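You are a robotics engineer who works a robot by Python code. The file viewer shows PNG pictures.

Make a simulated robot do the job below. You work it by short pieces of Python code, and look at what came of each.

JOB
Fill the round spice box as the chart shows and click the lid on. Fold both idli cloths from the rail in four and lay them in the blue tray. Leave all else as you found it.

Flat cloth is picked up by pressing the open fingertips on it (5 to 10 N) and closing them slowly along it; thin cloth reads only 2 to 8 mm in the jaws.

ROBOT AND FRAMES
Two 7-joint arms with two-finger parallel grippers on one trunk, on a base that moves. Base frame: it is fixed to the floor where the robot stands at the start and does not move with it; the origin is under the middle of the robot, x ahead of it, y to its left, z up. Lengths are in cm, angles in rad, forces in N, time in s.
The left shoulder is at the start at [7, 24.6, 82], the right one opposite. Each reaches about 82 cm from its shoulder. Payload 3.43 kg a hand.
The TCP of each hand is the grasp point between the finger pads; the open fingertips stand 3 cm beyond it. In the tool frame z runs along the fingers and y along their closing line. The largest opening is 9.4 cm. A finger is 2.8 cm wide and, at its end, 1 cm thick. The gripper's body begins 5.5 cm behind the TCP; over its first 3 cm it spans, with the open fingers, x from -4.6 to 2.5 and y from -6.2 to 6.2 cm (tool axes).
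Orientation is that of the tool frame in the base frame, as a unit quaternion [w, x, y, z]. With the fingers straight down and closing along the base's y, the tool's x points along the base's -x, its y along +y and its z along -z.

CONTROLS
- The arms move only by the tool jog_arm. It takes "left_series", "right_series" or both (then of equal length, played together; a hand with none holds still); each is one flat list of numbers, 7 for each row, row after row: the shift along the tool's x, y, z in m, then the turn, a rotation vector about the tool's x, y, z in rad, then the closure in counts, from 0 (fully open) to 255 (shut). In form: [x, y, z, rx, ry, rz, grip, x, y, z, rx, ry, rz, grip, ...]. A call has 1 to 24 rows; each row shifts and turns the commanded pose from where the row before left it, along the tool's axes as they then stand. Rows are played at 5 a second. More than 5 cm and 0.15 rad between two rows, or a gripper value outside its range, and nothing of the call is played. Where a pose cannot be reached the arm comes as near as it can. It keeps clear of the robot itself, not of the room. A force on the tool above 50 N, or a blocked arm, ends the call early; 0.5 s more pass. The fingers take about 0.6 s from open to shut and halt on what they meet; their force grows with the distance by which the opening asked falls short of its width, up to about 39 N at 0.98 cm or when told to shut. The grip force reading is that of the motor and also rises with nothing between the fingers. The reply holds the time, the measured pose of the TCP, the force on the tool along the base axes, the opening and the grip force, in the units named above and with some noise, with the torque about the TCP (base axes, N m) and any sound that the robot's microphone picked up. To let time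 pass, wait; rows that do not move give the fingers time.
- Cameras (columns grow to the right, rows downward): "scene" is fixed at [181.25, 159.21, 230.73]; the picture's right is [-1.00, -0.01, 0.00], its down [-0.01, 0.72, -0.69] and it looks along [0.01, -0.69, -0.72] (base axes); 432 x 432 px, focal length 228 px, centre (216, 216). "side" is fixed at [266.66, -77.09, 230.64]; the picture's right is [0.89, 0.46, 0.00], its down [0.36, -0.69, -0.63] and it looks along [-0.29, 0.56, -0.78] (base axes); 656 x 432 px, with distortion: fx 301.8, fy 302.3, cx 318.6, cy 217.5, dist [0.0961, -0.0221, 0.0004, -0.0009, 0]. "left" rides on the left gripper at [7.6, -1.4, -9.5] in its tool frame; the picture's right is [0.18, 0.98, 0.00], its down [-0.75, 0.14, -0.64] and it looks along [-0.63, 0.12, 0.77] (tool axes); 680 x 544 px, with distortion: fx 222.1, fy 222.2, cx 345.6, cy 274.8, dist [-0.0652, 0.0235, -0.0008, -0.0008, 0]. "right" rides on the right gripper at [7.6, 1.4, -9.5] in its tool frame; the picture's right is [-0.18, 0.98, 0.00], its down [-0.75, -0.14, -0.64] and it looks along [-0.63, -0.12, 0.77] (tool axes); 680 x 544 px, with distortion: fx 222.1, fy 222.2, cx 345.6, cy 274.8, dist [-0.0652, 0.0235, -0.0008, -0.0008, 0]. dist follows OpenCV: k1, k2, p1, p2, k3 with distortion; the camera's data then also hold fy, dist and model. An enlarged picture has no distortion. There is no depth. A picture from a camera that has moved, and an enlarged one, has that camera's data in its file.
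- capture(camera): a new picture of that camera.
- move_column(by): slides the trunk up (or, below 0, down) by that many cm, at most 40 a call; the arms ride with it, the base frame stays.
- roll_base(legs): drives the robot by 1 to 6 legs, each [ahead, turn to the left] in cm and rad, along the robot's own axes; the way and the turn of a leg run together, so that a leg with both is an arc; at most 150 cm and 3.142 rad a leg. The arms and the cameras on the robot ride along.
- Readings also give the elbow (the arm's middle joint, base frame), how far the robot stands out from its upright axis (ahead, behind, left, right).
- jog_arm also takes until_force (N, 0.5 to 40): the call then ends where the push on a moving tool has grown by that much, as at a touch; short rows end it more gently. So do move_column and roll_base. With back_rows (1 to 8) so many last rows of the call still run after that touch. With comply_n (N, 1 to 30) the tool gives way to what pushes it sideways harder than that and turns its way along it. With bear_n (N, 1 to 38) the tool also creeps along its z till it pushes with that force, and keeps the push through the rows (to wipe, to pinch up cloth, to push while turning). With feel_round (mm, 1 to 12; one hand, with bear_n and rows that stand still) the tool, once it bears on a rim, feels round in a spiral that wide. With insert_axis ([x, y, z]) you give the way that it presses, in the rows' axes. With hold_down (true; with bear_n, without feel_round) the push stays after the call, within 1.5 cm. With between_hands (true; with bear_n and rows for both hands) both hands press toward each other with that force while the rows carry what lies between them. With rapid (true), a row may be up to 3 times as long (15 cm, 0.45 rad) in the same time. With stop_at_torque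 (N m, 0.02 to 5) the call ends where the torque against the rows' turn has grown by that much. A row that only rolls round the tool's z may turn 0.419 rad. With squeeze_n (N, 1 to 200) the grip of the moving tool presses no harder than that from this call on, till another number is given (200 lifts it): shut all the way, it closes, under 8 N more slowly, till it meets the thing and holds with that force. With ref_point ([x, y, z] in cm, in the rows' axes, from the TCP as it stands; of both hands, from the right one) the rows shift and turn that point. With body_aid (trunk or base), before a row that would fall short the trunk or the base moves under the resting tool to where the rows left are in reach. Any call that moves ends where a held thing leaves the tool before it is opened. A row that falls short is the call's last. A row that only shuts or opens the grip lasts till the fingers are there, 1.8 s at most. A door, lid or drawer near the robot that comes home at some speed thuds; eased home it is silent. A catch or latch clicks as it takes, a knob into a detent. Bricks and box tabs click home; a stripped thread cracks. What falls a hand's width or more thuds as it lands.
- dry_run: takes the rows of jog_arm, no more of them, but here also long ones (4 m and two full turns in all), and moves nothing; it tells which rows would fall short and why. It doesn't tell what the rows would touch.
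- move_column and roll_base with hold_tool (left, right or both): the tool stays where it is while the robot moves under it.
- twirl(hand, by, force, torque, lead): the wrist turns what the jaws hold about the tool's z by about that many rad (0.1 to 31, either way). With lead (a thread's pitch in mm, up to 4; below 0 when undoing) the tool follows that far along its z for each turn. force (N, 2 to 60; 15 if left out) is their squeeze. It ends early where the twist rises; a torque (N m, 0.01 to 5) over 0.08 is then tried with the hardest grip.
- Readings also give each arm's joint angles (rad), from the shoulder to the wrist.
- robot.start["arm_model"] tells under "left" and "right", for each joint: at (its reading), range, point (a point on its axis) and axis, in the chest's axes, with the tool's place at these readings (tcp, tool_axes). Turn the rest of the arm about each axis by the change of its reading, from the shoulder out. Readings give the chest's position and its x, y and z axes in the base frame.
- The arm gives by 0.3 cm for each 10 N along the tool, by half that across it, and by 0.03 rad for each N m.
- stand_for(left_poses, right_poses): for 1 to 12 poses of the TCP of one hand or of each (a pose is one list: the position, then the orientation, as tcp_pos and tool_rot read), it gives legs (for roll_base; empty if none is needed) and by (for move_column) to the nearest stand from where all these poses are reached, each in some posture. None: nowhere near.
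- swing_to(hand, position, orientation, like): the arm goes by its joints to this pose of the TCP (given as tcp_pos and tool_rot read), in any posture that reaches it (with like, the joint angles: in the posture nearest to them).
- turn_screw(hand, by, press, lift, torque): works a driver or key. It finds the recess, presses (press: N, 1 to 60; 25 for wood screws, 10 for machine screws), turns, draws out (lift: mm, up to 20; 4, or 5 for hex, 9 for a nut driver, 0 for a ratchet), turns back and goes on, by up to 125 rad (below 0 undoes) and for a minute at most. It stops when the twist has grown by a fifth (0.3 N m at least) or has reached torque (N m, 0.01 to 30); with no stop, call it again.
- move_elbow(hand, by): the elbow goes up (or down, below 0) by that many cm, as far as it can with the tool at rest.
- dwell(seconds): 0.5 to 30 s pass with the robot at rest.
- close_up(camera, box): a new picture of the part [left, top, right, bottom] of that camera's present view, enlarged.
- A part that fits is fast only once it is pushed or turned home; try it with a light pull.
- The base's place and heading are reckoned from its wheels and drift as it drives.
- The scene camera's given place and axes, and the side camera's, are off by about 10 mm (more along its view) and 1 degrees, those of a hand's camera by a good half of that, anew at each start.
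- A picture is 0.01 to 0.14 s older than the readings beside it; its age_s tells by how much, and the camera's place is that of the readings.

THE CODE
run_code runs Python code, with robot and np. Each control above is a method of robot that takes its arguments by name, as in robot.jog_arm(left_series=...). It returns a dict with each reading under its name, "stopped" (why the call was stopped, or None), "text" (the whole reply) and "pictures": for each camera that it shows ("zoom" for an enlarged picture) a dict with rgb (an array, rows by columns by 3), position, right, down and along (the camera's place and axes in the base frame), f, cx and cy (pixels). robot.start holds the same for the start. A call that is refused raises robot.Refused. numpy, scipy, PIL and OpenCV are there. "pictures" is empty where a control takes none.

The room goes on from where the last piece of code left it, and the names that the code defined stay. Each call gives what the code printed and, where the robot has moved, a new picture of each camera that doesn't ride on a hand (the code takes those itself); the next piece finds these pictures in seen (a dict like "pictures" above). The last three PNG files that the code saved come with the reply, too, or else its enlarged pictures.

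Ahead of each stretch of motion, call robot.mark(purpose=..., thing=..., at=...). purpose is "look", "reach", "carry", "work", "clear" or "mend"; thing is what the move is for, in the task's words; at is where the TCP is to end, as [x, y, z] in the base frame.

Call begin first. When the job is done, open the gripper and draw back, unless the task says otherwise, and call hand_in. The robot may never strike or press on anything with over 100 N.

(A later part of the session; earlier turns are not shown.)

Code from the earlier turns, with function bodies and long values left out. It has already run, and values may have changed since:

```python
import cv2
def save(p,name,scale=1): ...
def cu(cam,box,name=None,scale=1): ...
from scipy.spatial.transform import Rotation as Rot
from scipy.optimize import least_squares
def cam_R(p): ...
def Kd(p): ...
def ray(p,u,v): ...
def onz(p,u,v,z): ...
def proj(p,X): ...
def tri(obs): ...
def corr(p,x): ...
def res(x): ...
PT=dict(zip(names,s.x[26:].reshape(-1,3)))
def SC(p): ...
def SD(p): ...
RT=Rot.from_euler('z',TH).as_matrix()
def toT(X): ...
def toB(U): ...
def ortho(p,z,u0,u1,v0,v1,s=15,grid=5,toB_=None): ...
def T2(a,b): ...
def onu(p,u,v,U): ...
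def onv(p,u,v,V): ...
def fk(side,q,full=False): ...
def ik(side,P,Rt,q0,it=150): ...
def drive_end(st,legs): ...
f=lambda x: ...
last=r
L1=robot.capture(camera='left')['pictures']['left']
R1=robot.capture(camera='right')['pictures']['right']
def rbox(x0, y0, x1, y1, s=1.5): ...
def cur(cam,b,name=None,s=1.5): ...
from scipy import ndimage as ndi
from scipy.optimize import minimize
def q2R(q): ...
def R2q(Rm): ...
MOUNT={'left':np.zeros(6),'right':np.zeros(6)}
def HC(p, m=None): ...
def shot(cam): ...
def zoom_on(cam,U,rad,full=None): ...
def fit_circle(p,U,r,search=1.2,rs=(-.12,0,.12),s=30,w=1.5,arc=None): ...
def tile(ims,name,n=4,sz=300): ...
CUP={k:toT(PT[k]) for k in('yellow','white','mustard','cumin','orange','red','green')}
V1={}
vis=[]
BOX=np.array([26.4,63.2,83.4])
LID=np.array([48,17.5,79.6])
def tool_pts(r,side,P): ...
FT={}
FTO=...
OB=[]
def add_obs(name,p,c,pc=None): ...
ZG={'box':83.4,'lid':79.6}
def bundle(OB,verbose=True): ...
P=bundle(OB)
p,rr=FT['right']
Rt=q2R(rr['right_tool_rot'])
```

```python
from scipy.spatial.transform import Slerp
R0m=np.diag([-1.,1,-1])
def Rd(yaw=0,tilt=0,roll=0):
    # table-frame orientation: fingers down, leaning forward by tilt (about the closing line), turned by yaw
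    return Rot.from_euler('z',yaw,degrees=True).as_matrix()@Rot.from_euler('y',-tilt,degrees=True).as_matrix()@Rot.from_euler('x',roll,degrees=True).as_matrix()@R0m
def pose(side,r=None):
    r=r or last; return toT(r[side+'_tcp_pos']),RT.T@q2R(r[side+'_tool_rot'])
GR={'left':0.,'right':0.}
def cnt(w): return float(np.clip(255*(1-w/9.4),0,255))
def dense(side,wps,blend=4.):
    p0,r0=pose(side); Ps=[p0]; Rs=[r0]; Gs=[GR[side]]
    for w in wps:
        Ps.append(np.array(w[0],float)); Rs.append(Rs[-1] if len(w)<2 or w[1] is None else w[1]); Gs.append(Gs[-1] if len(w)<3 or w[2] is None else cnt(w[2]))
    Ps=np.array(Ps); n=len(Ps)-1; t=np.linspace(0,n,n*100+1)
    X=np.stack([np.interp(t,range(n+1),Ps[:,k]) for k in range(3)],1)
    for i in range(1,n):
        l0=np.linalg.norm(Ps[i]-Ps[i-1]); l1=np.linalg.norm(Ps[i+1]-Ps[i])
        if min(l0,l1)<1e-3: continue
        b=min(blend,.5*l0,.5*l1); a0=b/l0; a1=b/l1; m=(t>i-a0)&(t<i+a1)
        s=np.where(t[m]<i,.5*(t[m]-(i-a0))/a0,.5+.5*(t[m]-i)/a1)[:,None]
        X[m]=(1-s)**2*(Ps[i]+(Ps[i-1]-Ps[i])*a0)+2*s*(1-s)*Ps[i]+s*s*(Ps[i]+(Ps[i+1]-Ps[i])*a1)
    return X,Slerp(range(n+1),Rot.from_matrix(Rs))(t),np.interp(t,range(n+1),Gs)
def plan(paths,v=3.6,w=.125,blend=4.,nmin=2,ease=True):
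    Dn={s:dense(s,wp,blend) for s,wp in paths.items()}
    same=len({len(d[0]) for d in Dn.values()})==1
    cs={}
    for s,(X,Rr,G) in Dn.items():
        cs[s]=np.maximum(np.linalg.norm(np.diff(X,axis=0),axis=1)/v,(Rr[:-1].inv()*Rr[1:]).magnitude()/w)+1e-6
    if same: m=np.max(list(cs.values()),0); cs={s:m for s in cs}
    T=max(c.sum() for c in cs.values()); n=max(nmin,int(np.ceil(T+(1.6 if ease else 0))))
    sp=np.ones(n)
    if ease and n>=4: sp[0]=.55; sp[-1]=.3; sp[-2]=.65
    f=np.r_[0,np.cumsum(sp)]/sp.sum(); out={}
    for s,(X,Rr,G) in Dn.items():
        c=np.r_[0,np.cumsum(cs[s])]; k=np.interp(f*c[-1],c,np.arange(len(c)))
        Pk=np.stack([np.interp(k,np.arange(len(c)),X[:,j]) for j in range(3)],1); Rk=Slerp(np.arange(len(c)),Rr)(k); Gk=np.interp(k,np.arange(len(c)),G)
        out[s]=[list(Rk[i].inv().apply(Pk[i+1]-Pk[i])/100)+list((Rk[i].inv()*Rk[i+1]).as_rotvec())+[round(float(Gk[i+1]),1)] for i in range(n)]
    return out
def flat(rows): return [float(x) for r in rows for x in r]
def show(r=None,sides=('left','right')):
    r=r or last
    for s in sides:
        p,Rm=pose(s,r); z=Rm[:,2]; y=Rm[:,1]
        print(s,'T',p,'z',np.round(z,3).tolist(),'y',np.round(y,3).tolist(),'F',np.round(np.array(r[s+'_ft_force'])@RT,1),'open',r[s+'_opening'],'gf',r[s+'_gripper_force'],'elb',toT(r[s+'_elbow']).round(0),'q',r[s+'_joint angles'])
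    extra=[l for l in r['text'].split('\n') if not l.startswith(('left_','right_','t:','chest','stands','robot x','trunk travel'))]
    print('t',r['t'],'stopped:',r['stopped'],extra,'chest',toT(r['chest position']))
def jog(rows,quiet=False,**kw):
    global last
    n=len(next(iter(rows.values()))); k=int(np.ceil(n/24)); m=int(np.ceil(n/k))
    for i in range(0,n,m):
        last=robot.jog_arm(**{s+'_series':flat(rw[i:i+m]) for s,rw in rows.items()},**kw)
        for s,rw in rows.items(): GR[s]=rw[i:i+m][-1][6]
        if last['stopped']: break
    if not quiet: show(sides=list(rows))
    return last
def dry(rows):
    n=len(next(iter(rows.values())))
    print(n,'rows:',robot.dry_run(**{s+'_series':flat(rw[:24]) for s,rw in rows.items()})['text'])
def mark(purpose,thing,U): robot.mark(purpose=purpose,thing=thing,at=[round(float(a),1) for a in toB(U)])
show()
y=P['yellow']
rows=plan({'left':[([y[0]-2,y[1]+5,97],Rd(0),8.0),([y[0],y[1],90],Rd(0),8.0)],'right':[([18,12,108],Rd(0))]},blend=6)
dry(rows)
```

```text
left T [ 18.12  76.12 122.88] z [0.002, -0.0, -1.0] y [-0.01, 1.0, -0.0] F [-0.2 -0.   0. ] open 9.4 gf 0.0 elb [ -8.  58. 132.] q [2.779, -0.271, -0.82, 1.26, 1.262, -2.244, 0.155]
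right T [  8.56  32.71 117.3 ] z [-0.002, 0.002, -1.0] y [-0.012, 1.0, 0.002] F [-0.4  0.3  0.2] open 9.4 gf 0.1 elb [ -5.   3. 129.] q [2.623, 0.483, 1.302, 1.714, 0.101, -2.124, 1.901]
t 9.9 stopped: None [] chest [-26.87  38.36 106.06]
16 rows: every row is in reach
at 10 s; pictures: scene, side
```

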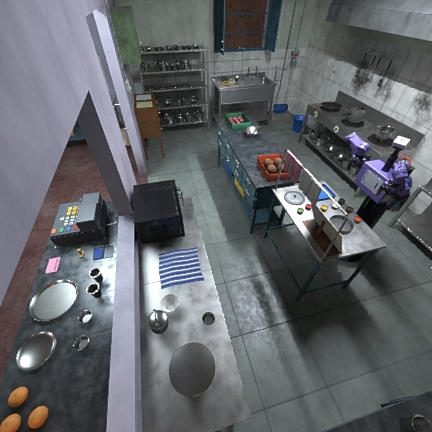

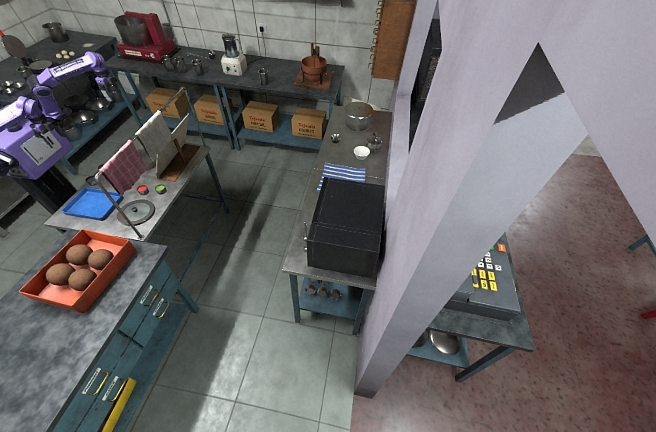

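```python
mark('reach','turmeric cup',[y[0],y[1],90])
jog(rows)
def look(cam,keys,add=True,search=.7,arcs={},suffix=''):
    full=shot(cam); vis=[]; out={}
    for k in keys:
        U=P[k]; r0={'box':9.75,'lid':10.2}.get(k,2.9)
        p=zoom_on(cam,U,r0+2,full)
        if p is None: print(k,'not in view'); continue
        c,r_,v=fit_circle(HC(p),U,r0,search=search,s=30 if r0<5 else 20,arc=arcs.get(k)); vis.append(v); out[k]=(p,c,r_,HC(p)); print(cam,k,c,round(r_,2),'d',(c-U)[:2])
    return full,vis,out
fl,v1,o1=look('left',['yellow','white','red','green','box','lid'])
fr,v2,o2=look('right',['white','mustard','cumin','yellow','box','lid'])
tile(v1+v2,'a.png'); save(np.rot90(fl['rgb'],2),'b.png',1.5); save(np.rot90(fr['rgb'],2),'c.png',1.5)
```

```text
left T [28.39 40.78 90.02] z [0.003, 0.004, -1.0] y [-0.004, 1.0, 0.004] F [ 0.1 -0.6  0.2] open 7.92 gf 0.0 elb [  2.  56. 123.] q [2.335, -0.22, 0.428, 1.295, 0.141, -1.22, 0.88]
right T [ 18.01  12.   107.97] z [-0.001, 0.004, -1.0] y [-0.004, 1.0, 0.004] F [-0.3 -0.  -0.3] open 9.4 gf 0.1 elb [ -7.  -9. 119.] q [2.429, 1.005, 1.148, 1.82, -0.274, -2.222, 1.567]
t 14.6 stopped: None ["left joints allow a turn about the tool's z of: [5.061, -0.524]", "right joints allow a turn about the tool's z of: [1.92, -5.061]"] chest [-26.85  38.37 106.05]
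left yellow [28.34 40.63 81.88] 3.0 d [-0.08 -0.11]
left white [16.52 40.97 81.88] 2.83 d [0.19 0.04]
left red [41.63 35.35 81.88] 2.91 d [-0.09 -0.06]
left green [52.58 38.59 81.88] 3.01 d [ 0.37 -0.01]
left box [25.66 62.57 82.59] 9.9 d [-0.2  -0.21]
left lid [46.7  18.58 79.67] 10.34 d [-0.27  0.29]
right white [16.33 40.78 81.88] 2.9 d [ 0.   -0.15]
right mustard [ 6.17 35.86 81.88] 2.98 d [ 0.04 -0.22]
right cumin [ 9.15 47.16 81.88] -0.0 d [ 3.1 -1.1]
right yellow [28.37 40.66 81.88] 2.93 d [-0.05 -0.09]
right box [25.76 62.57 82.59] 9.87 d [-0.1 -0.2]
right lid [46.66 18.09 79.67] 10.3 d [-0.3 -0.2]
at 15 s; pictures: scene, side, a.png, b.png, c.png
```

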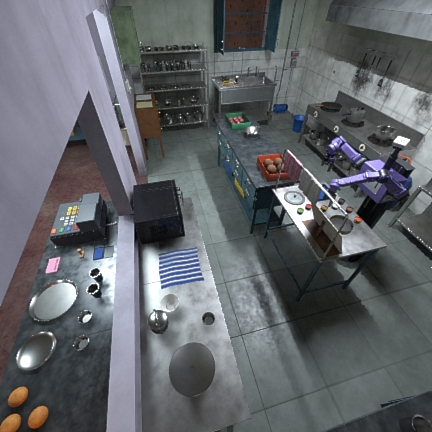

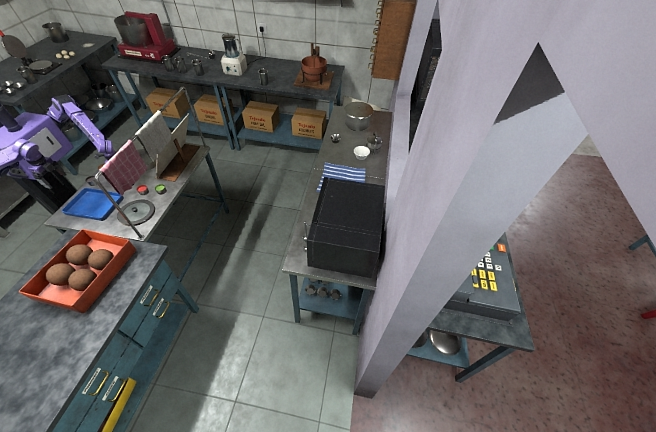

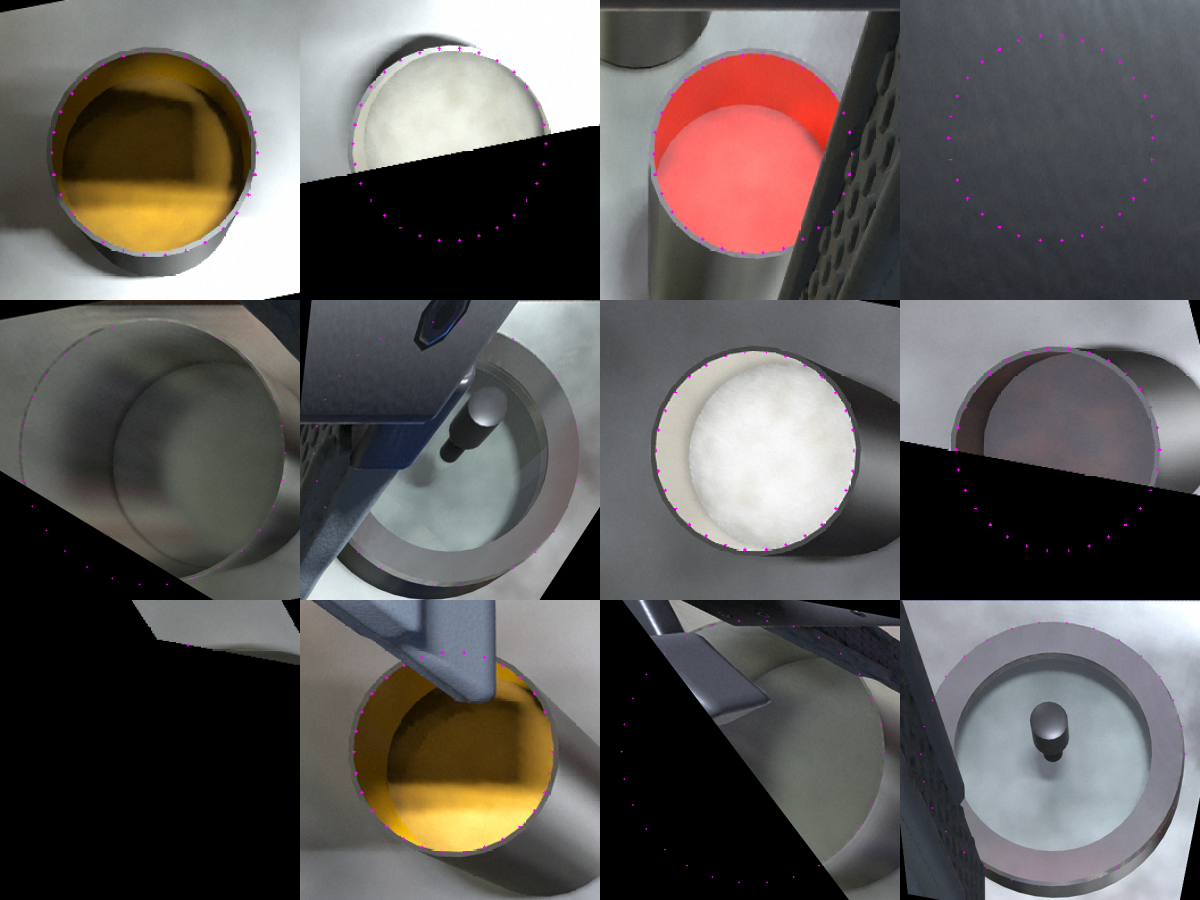

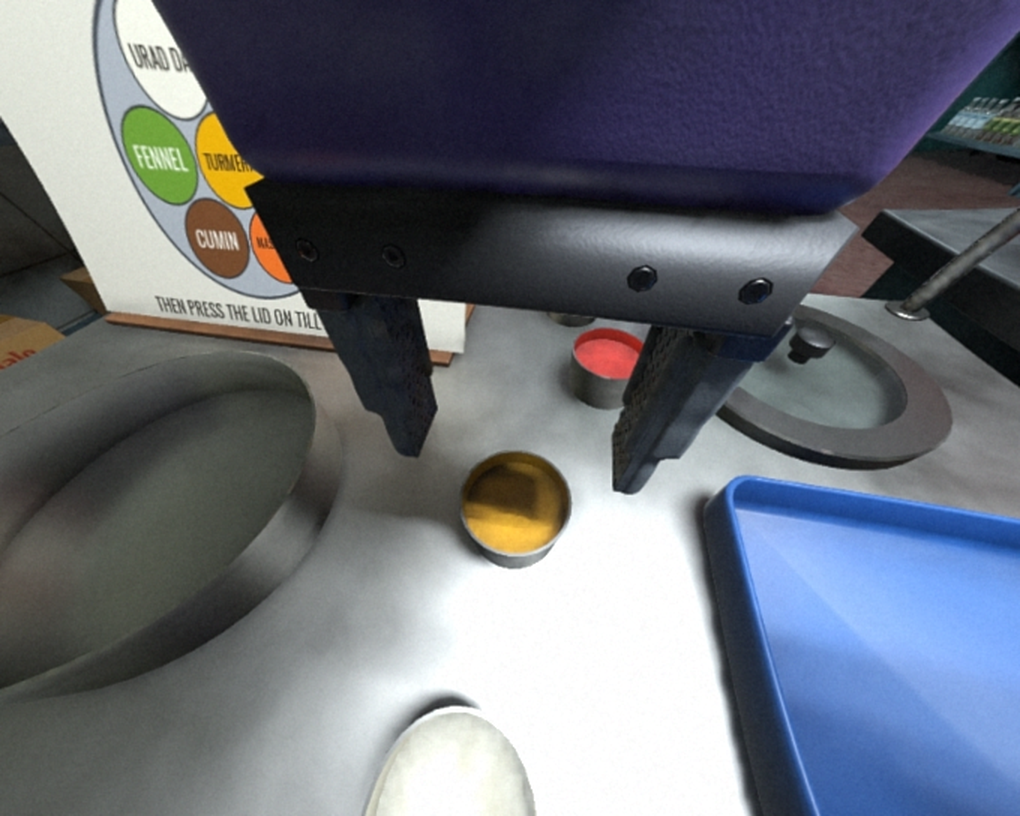

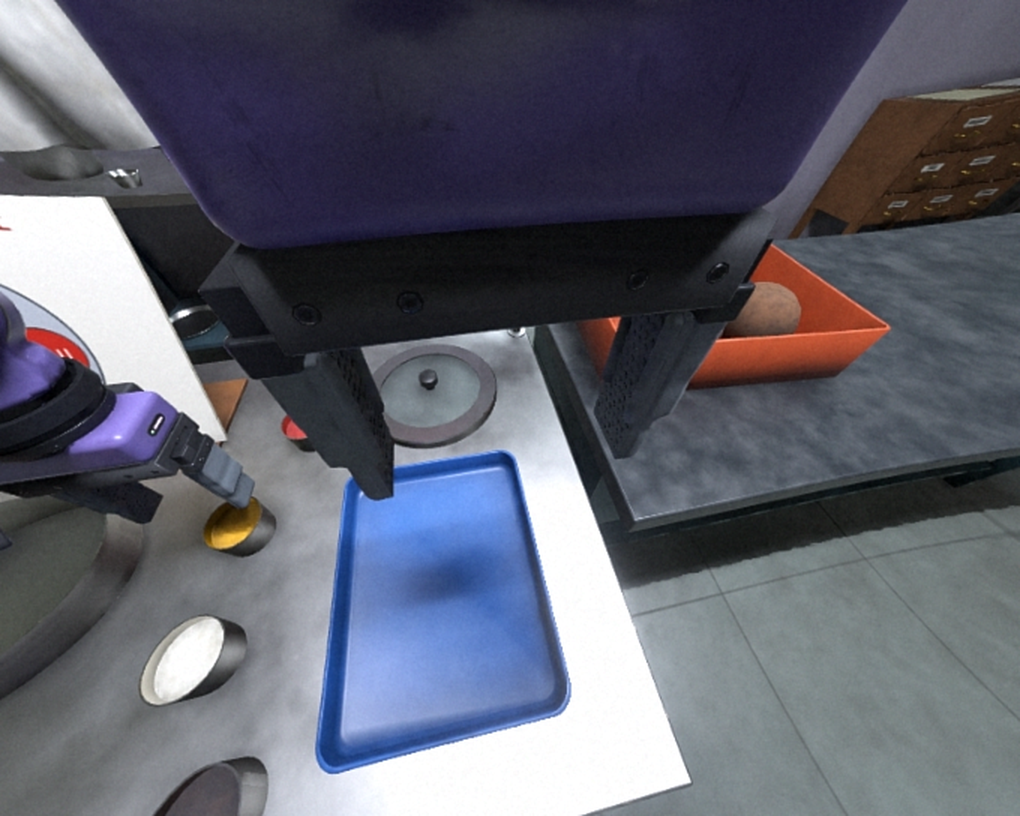

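```python
for k in('yellow','red','box'): p,c,_,pc=o1[k]; add_obs(k,p,c,pc)
for k in('white','yellow','lid'): p,c,_,pc=o2[k]; add_obs(k,p,c,pc)
P=bundle(OB)
bx=P['box']
def ring(phi,R=6.55): return bx[:2]+R*np.array([np.cos(np.radians(phi)),np.sin(np.radians(phi))])
for phi,yaw in((30,30),(-150,30),(150,-30),(-30,-30),(90,-90),(90,90)):
    print(phi,yaw,end=' '); dry(plan({'left':[([*ring(phi),92],Rd(yaw)),([*ring(phi),84],Rd(yaw))]}))
for k,yaw in(('white',30),('orange',30),('cumin',-30),('mustard',-30)):
    print(k,yaw,end=' '); dry(plan({'left':[([*P[k][:2],92],Rd(yaw)),([*P[k][:2],84],Rd(yaw))]}))
```

```text
left [-0.25 -0.39  0.06] [ 0.61 -0.38  0.45]
right [-0.13  0.13  0.09] [ 0.05 -0.04 -0.08]
w,zt,zc,hy [ 1.35  2.98 81.74  4.72] cost 4.3 21
box [25.78 62.75 82.47]
cumin [ 5.99 48.25 81.74]
green [52.13 38.5  81.74]
lid [46.97 18.08 79.33]
mustard [ 6.05 36.04 81.74]
orange [ 7.46 61.62 81.74]
red [41.7  35.33 81.74]
white [16.29 40.86 81.74]
yellow [28.38 40.66 81.75]
30 30 11 rows: every row is in reach
-150 30 10 rows: every row is in reach
150 -30 11 rows: every row is in reach
-30 -30 9 rows: every row is in reach
90 -90 17 rows: every row is in reach
90 90 17 rows: every row is in reach
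white 30 8 rows: every row is in reach
orange 30 12 rows: every row is in reach
cumin -30 10 rows: every row is in reach
mustard -30 10 rows: every row is in reach
at 15 s; pictures: scene, side
```

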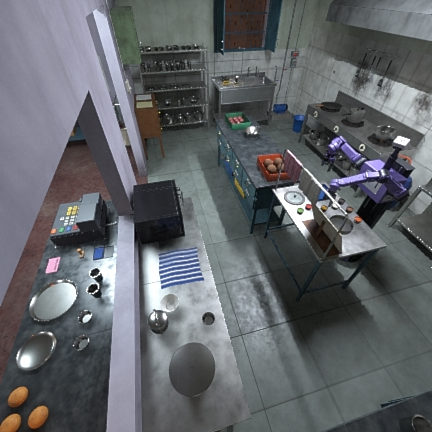

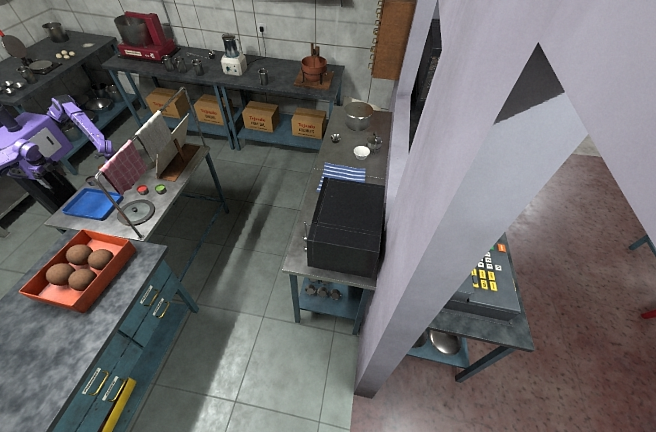

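```python
ZR=81.75
def grip(side,sq,n=1,**kw):
    return jog({side:[[0,0,0,0,0,0,255]]*n},squeeze_n=sq,**kw)
y=P['yellow']; zg=ZR-1.8+3
mark('reach','turmeric cup',[y[0],y[1],zg])
jog(plan({'left':[([y[0],y[1],zg],Rd(0),7.4)]},v=2.5))
grip('left',14)
fl=shot('left'); save(np.rot90(fl['rgb'],2),'a.png',1.5)
assert 5.6<last['left_opening']<6.3
mark('carry','turmeric cup',[bx[0],bx[1],zg+.2])
jog(plan({'left':[([y[0],y[1],zg+8],Rd(0)),([bx[0],bx[1],zg+8],Rd(0)),([bx[0],bx[1],zg+1.3],Rd(0))]},blend=4))
fl,v1,o1=look('left',['box']); tile(v1,'b.png',1,700); save(np.rot90(fl['rgb'],2),'c.png',1.5)
```

```text
left T [28.38 40.66 82.89] z [-0.005, -0.003, -1.0] y [0.006, 1.0, -0.003] F [-0.  -0.1  0.2] open 7.29 gf 0.0 elb [  4.  55. 120.] q [2.189, -0.239, 0.403, 1.281, 0.052, -1.073, 0.846]
t 16.1 stopped: None ["left joints allow a turn about the tool's z of: [4.538, -0.524]"] chest [-26.85  38.37 106.11]
left T [28.38 40.69 82.94] z [-0.007, -0.003, -1.0] y [0.006, 1.0, -0.003] F [-0.5  0.2  0.9] open 6.14 gf 11.6 elb [  4.  55. 120.] q [2.19, -0.239, 0.403, 1.283, 0.052, -1.075, 0.846]
t 17.5 stopped: None ["left joints allow a turn about the tool's z of: [4.538, -0.524]"] chest [-26.84  38.37 106.11]
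left T [25.79 62.74 84.18] z [-0.001, -0.004, -1.0] y [-0.004, 1.0, -0.004] F [-0.6  0.3 -0.2] open 6.14 gf 12.0 elb [  1.  69. 125.] q [2.407, 0.206, 0.182, 1.691, -0.154, -0.901, 0.515]
t 20.7 stopped: None ["left joints allow a turn about the tool's z of: [4.189, -2.793]"] chest [-26.83  38.39 106.02]
left box [25.87 62.69 82.47] 9.89 d [ 0.09 -0.07]
at 21 s; pictures: scene, side, a.png, b.png, c.png
```

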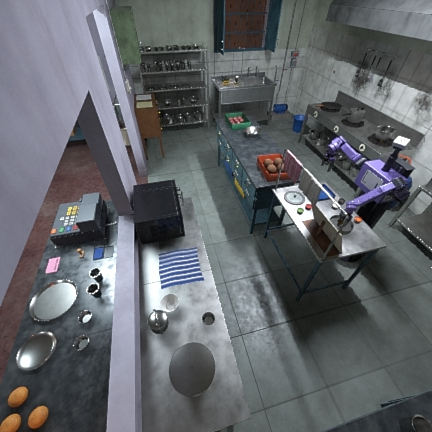

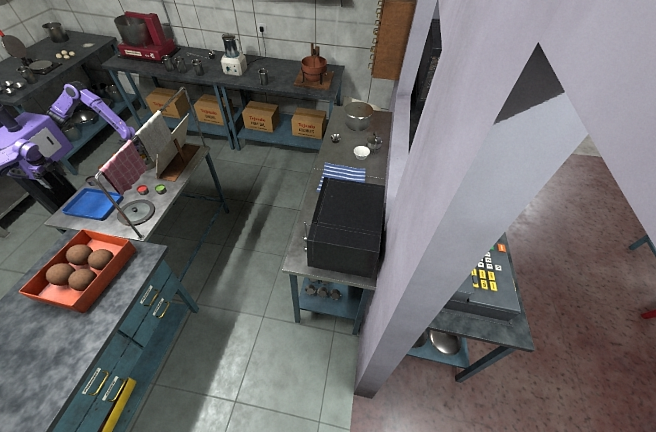

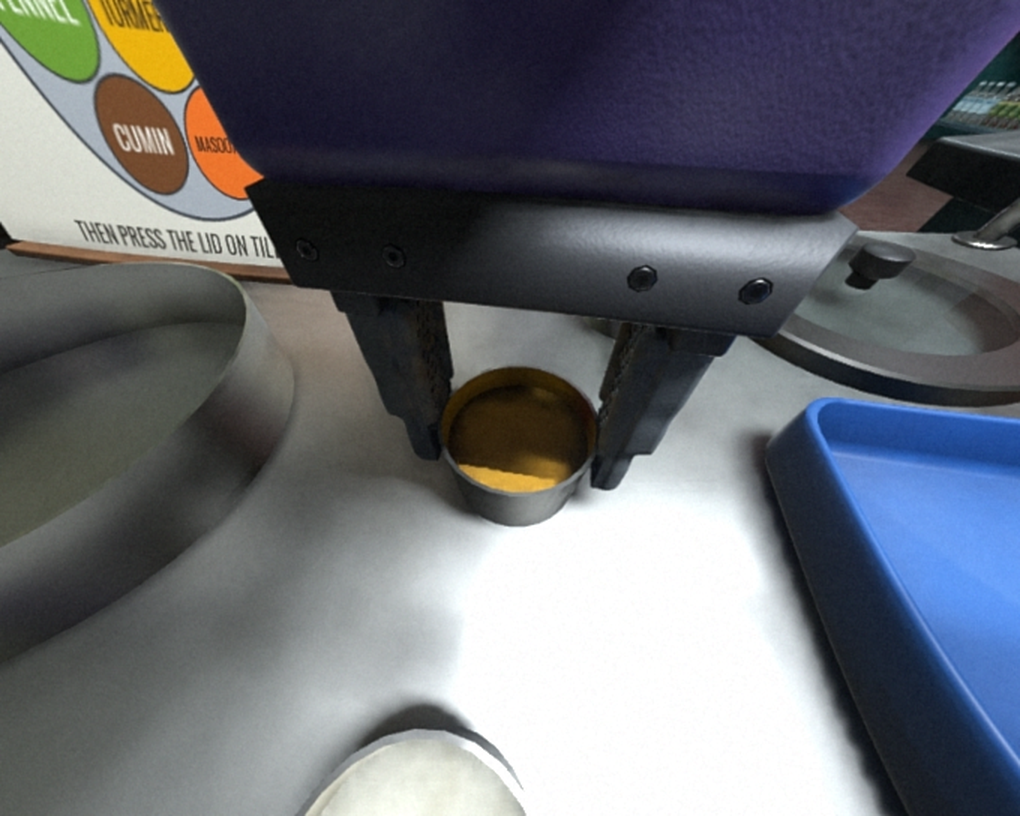

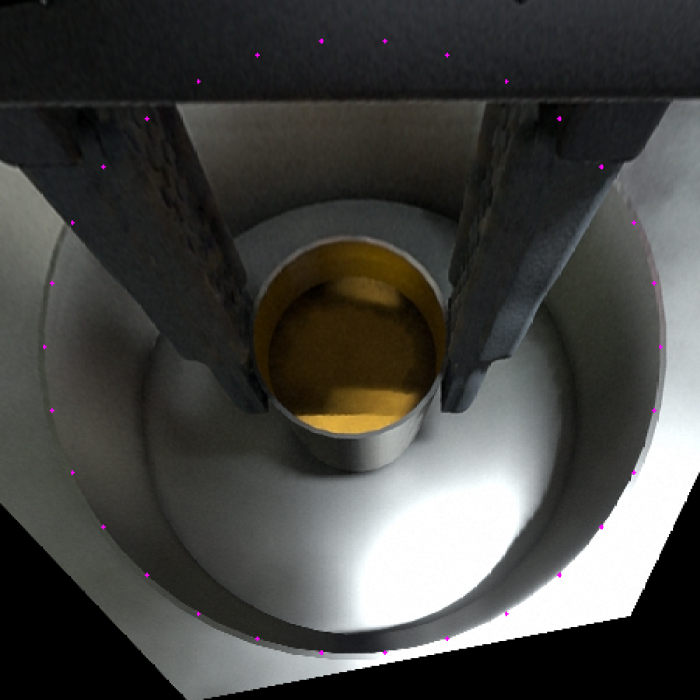

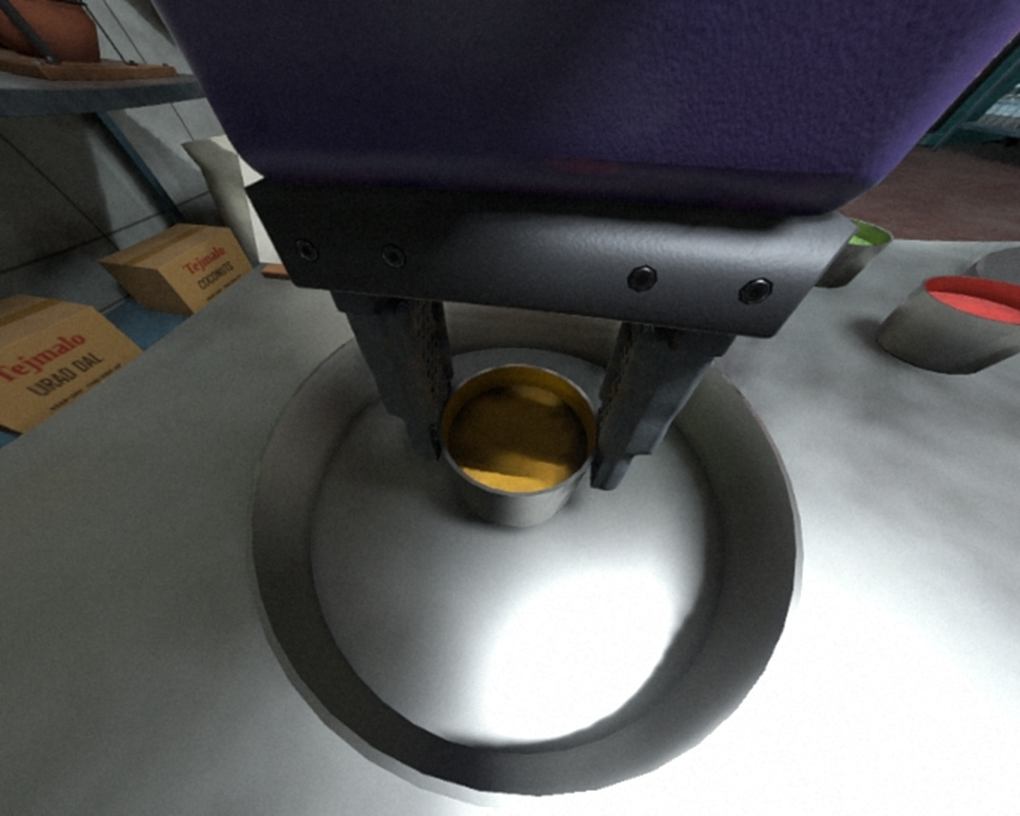

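```python
p,c,_,pc=o1['box']; add_obs('box',p,c,pc)
def down(side,dz,step=.3,F=3,dxy=(0,0),**kw):
    p,Rm=pose(side); n=int(np.ceil(dz/step)); d=Rm.T@np.array([dxy[0],dxy[1],-dz])/n/100
    return jog({side:[[*d,0,0,0,GR[side]]]*n},until_force=F,**kw)
def openw(side,w,n=1,**kw): return jog({side:[[0,0,0,0,0,0,cnt(w)]]*n},**kw)
down('left',1.5)
```

```text
left T [25.76 62.72 83.35] z [0.001, -0.004, -1.0] y [-0.004, 1.0, -0.004] F [0.8 0.1 0.4] open 6.14 gf 11.3 elb [  1.  69. 125.] q [2.389, 0.202, 0.178, 1.689, -0.161, -0.878, 0.51]
t 22.3 stopped: stopped in row 5 (left hand): the force on the tool changed by as much as was asked; the commanded pose now lies on the row's line, as far along as the tool got ["left joints allow a turn about the tool's z of: [4.189, -2.793]", "stopped in row 5 (left hand): the force on the tool changed by as much as was asked; the commanded pose now lies on the row's line, as far along as the tool got"] chest [-26.86  38.39 106.01]
at 22 s; pictures: scene, side
```

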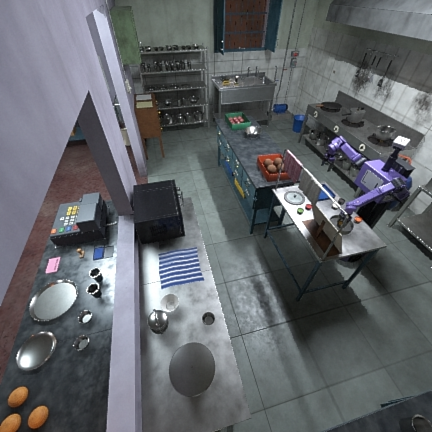

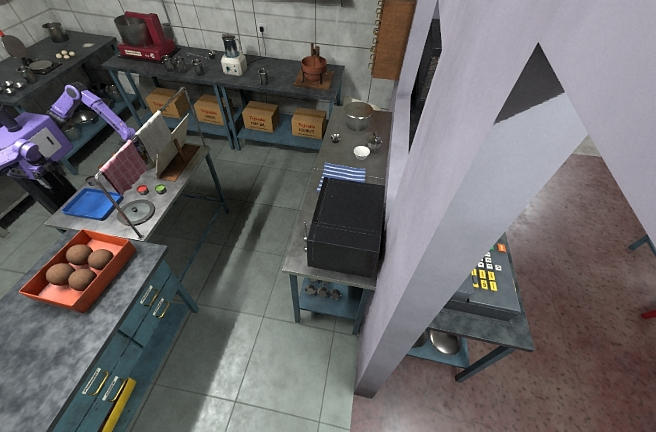

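```python
def rel(side,w,thing):
    p,_=pose(side); mark('clear',thing,p+[0,0,5]); openw(side,w,quiet=True)
w_=P['white']
rel('left',7.2,'turmeric cup')
p0,_=pose('left')
mark('reach','urad dal cup',[w_[0],w_[1],87])
jog(plan({'left':[(p0+[0,0,7],None,7.6),([w_[0],w_[1],91],Rd(30),7.6),([w_[0],w_[1],87],Rd(30),7.6)]},blend=3.5))
P['yellow']=np.array([bx[0],bx[1],ZR+.3])
fl,v1,o1=look('left',['white','box','cumin','mustard']); fr,v2,o2=look('right',['yellow']); tile(v1+v2,'b.png',3,400); save(np.rot90(fl['rgb'],2),'c.png',1.5)
T_=cu('right',[600,280,680,440]); save(np.rot90(T_['rgb'],2),'a.png')
```

```text
left T [16.16 40.9  86.93] z [0.002, 0.004, -1.0] y [-0.499, 0.866, 0.003] F [0.6 0.1 0.1] open 7.55 gf 0.0 elb [ -3.  56. 129.] q [2.597, -0.197, 0.541, 1.847, 0.037, -0.86, 1.44]
t 25.7 stopped: None ["left joints allow a turn about the tool's z of: [5.934, -0.349]"] chest [-26.85  38.38 106.01]
left white [16.45 40.85 81.74] 3.03 d [ 0.16 -0.01]
left box [25.63 62.87 82.47] 9.53 d [-0.15  0.12]
left cumin [ 6.   48.21 81.74] 3.02 d [ 0.01 -0.04]
left mustard [ 6.12 36.18 81.74] 2.88 d [0.07 0.14]
right yellow [26.22 62.71 82.05] 2.55 d [ 0.44 -0.04]
at 26 s; pictures: scene, side, b.png, c.png, a.png
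```

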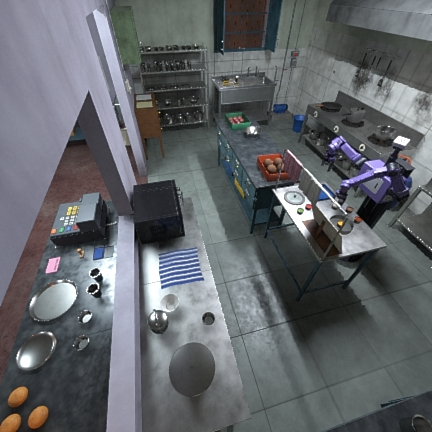

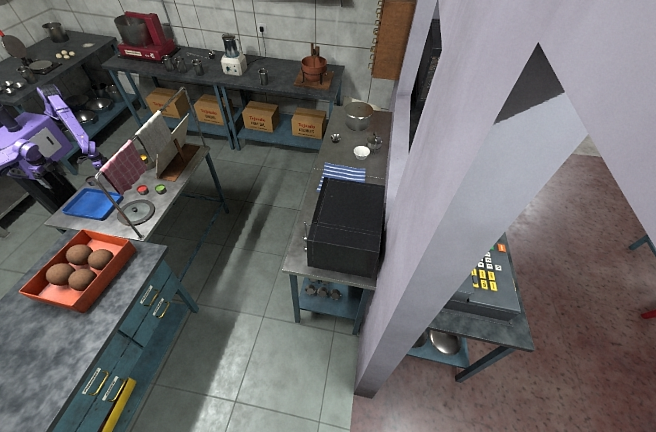

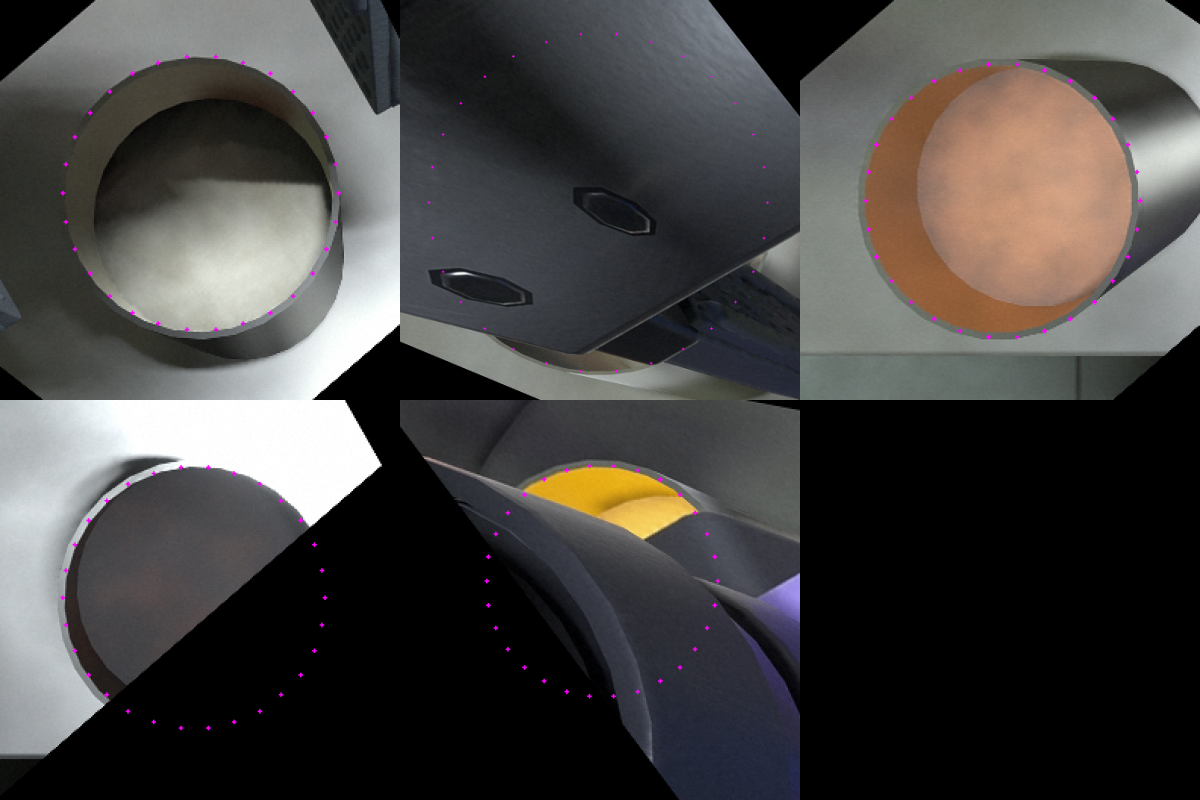

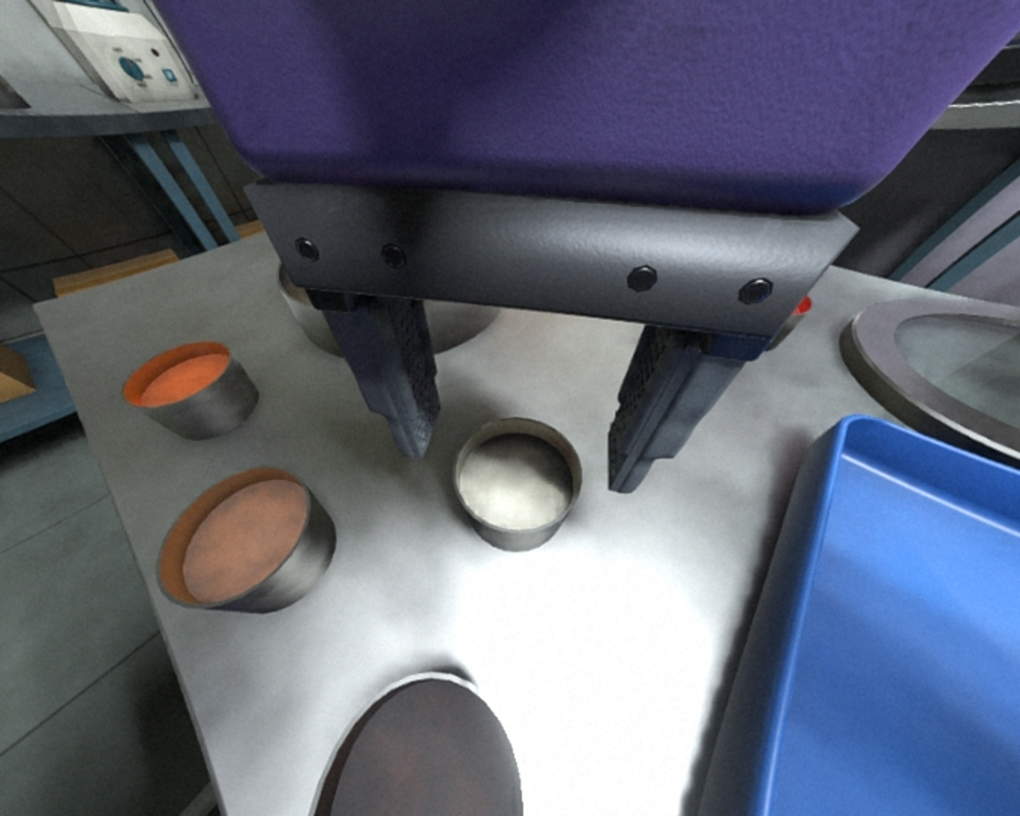

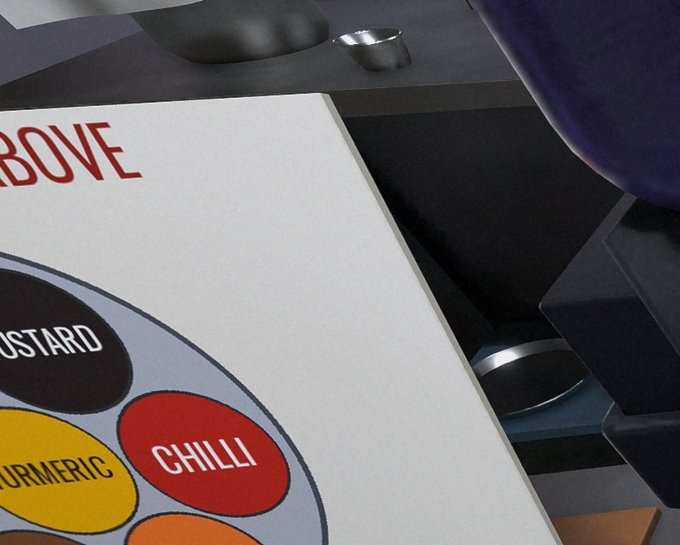

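```python
def fit_ring(p,U,r,th=.17,search=.6,s=30,w=1.2,arc=None,fixr=False):
    z=U[2]; m=r+search+.8
    im=ortho(p,z,U[0]-m,U[0]+m,U[1]-m,U[1]+m,s,0)
    g=ndi.gaussian_filter(np.sqrt(im.astype(float)+8)*16,(w,w,0)); gy=np.gradient(g,axis=0); gx=np.gradient(g,axis=1)
    a=np.linspace(0,2*np.pi,150,endpoint=False) if arc is None else np.radians(np.linspace(*arc,150))
    ca,sa=np.cos(a),np.sin(a)
    def e1(x,rr):
        X=x[0]+rr*ca; Y=x[1]+rr*sa
        return np.sqrt(np.minimum(np.sqrt(sum((ndi.map_coordinates(gx[...,k],[Y,X],order=1)*ca+ndi.map_coordinates(gy[...,k],[Y,X],order=1)*sa)**2 for k in range(3))),15))
    def sc(x): rr=r*s if fixr else x[2]; return -np.mean(e1(x,rr)+e1(x,rr-th*s))+.02*((x[2]/s-r)/.15)**2
    c0=m*s; st=np.arange(-search*s,search*s+1,2.5)
    cand=min((sc([c0+dx,c0+dy,(r+dr)*s]),dx,dy,dr) for dx in st for dy in st for dr in (-.07,0,.07))
    x0=np.array([c0+cand[1],c0+cand[2],(r+cand[3])*s])
    x=minimize(sc,x0,method='Nelder-Mead',options=dict(initial_simplex=x0+np.r_[np.zeros((1,3)),np.eye(3)*1.2],xatol=.05)).x; vis=im.copy()
    for t in a[::5]: cv2.circle(vis,(int(round(x[0]+x[2]*np.cos(t))),int(round(x[1]+x[2]*np.sin(t)))),1,(255,0,255),-1)
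    return np.array([U[0]+m-x[1]/s,U[1]+m-x[0]/s,z]),x[2]/s,vis
def look(cam,keys,search=.6,arcs={},PP=None):
    full=shot(cam); vis=[]; out={}
    for k in keys:
        U=(PP or P)[k]; r0={'box':10.0,'lid':10.3}.get(k,3.08)
        p=zoom_on(cam,U,r0+1.6,full)
        if p is None: print(k,'not in view'); continue
        c,r_,v=fit_ring(HC(p),U,r0,search=search,s=30 if r0<5 else 24,arc=arcs.get(k),th=0 if k=='lid' else .17); vis.append(v); out[k]=(p,c,r_,HC(p)); print(cam,k,c,round(r_,2),'d',(c-U)[:2])
    return full,vis,out
for k in('white','cumin'):
    p=o1[k][0]; c,r_,_=fit_ring(HC(p),P[k],3.08); print(k,c,r_); add_obs(k,p,c,HC(p))
    if k=='white': w_=c
for cam in('left','right'):
    p=V1[cam,'box'][0]; print(fit_ring(HC(p),P['box'],10,s=24)[:2])
def er(phi): return np.array([np.cos(np.radians(phi)),np.sin(np.radians(phi))])
zg=ZR-1.8+3
mark('reach','urad dal cup',[w_[0],w_[1],zg])
jog(plan({'left':[([w_[0],w_[1],zg],Rd(30),7.4)]},v=2.5),quiet=True)
grip('left',14); assert 5.8<last['left_opening']<6.3
zg=pose('left')[0][2]
t=ring(30,6.45)
mark('carry','urad dal cup',[*t,zg+.3])
jog(plan({'left':[([w_[0],w_[1],zg+8],Rd(30)),([*t,zg+8],Rd(30)),([*t,zg+5.5],Rd(30))]},blend=3))
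P['held']=pose('left')[0]+[0,0,ZR-zg]
fl,v1,o1=look('left',['held','box','yellow']); tile(v1,'b.png',3,400); save(np.rot90(fl['rgb'],2),'c.png',1.5)
```

```text
white [16.35 40.91 81.74] 3.102696994113188
cumin [ 6.03 48.3  81.74] 3.099461546520069
(array([25.78, 62.77, 82.47]), np.float64(9.987541466887476))
(array([25.82, 62.72, 82.47]), np.float64(9.981845518026162))
left T [16.35 40.85 82.96] z [-0.0, 0.002, -1.0] y [-0.499, 0.866, 0.002] F [0.5 0.1 0.1] open 5.96 gf 11.9 elb [ -2.  55. 127.] q [2.506, -0.246, 0.504, 1.831, 0.007, -0.759, 1.407]
t 28.6 stopped: None ["left joints allow a turn about the tool's z of: [5.411, 0.0]"] chest [-26.86  38.36 106.01]
left T [31.43 66.02 88.37] z [-0.002, -0.0, -1.0] y [-0.499, 0.866, 0.001] F [ 0.4 -0.5 -0.9] open 5.96 gf 11.4 elb [  2.  70. 123.] q [2.334, 0.251, 0.202, 1.398, -0.065, -1.162, 1.007]
t 31.6 stopped: None ["left joints allow a turn about the tool's z of: [4.712, -2.443]"] chest [-26.84  38.38 106.08]
left held [31.43 65.97 87.16] 3.1 d [-0.   -0.05]
left box [25.74 62.74 82.47] 9.99 d [-0.04 -0.01]
left yellow [25.8  62.82 82.05] 3.02 d [0.02 0.07]
at 32 s; pictures: scene, side, b.png, c.png
```

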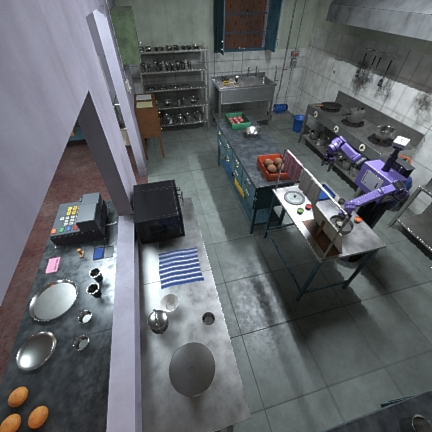

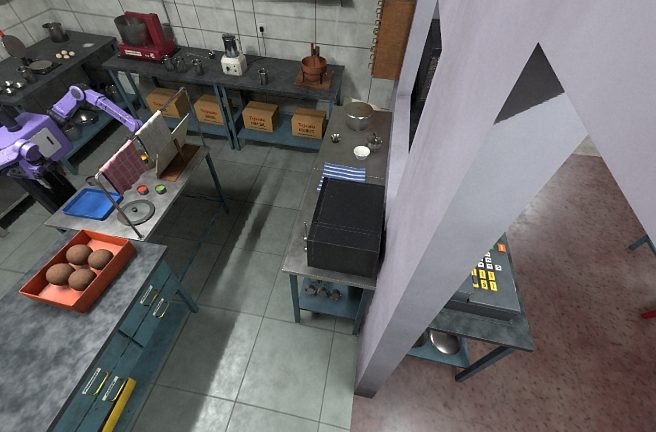

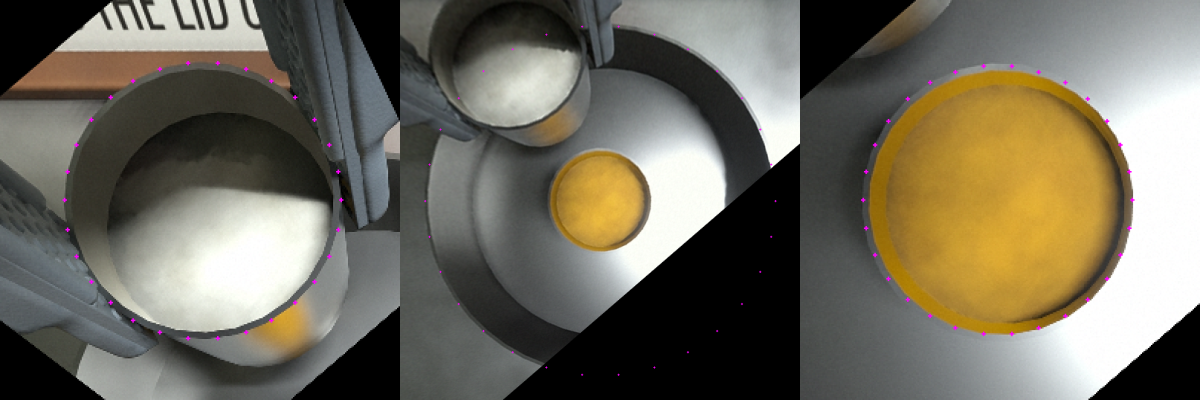

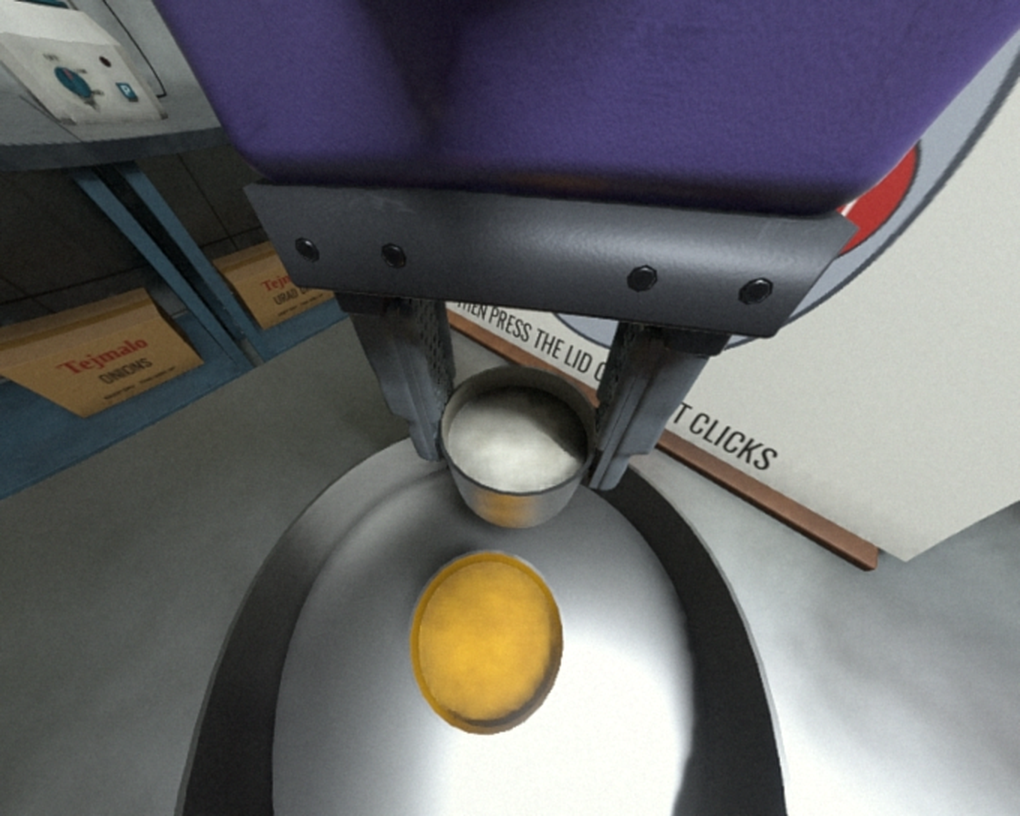

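```python
def guarded(side,pts,F=3,**kw):
    p,Rm=pose(side); rows=[]
    for q in pts: rows.append([*(Rm.T@(np.array(q)-p)/100),0,0,0,GR[side]]); p=np.array(q)
    return jog({side:rows},until_force=F,**kw)
def lower(side,t0,t1,zfloor,off):
    # t0, t1: cup centre at entry and at the floor; off = cup centre - TCP
    z0=pose(side)[0][2]; zs=list(np.linspace(z0,zfloor+1.3,9)[1:])+list(np.arange(zfloor+1.0,zfloor-.45,-.25))
    f=lambda z:np.clip((zfloor+3.4-z)/1.8,0,1)
    return guarded(side,[[*(t0+(t1-t0)*f(z)-off),z] for z in zs])
off=(o1['held'][1]-pose('left')[0])[:2]
lower('left',ring(30,6.47),ring(30,6.62),zg+.35,off)
print('floor at',pose('left')[0][2]-zg)
assert pose('left')[0][2]-zg<.55
PL={'white':np.array([*ring(30,6.62),ZR+.3])}
rel('left',6.8,'urad dal cup')
o_=P['orange']; p0,_=pose('left'); zg=ZR-1.8+3
mark('reach','masoor dal cup',[o_[0],o_[1],zg])
jog(plan({'left':[(p0+[0,0,3],None,6.8),(p0+[0,0,6.5],None,7.2),([o_[0],o_[1],90],Rd(30),7.8),([o_[0],o_[1],zg],Rd(30),7.6)]},blend=3.5,v=3.2))
fl,v0,o0=look('left',['orange'])
assert np.linalg.norm((o0['orange'][1]-pose('left')[0])[:2])<.35
grip('left',14); assert 5.8<last['left_opening']<6.3
zg=pose('left')[0][2]
t=ring(210,6.45)
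mark('carry','masoor dal cup',[*t,zg+.3])
jog(plan({'left':[([o_[0],o_[1],zg+7.5],Rd(30)),([*t,zg+7.5],Rd(30)),([*t,zg+5.5],Rd(30))]},blend=2.5))
P['held']=pose('left')[0]+[0,0,ZR-zg]
fl,v1,o1=look('left',['held','box']); tile(v0+v1,'b.png',3,400); save(np.rot90(fl['rgb'],2),'c.png',1.5)
```

```text
left T [31.52 66.09 84.76] z [-0.002, -0.0, -1.0] y [-0.499, 0.866, 0.001] F [-0.2 -0.2 -0.6] open 5.96 gf 11.4 elb [  3.  70. 122.] q [2.262, 0.243, 0.192, 1.393, -0.091, -1.079, 0.977]
t 34.1 stopped: stopped in row 10 (left hand): the force on the tool changed by as much as was asked; the commanded pose now lies on the row's line, as far along as the tool got ["left joints allow a turn about the tool's z of: [4.538, -2.618]", "stopped in row 10 (left hand): the force on the tool changed by as much as was asked; the commanded pose now lies on the row's line, as far along as the tool got"] chest [-26.85  38.38 106.07]
floor at 1.8000000000000114
Traceback (most recent call last):
  File "code23", line 13, in <module>
    assert pose('left')[0][2]-zg<.55
           ^^^^^^^^^^^^^^^^^^^^^^^^^
AssertionError
at 34 s; pictures: scene, side
```

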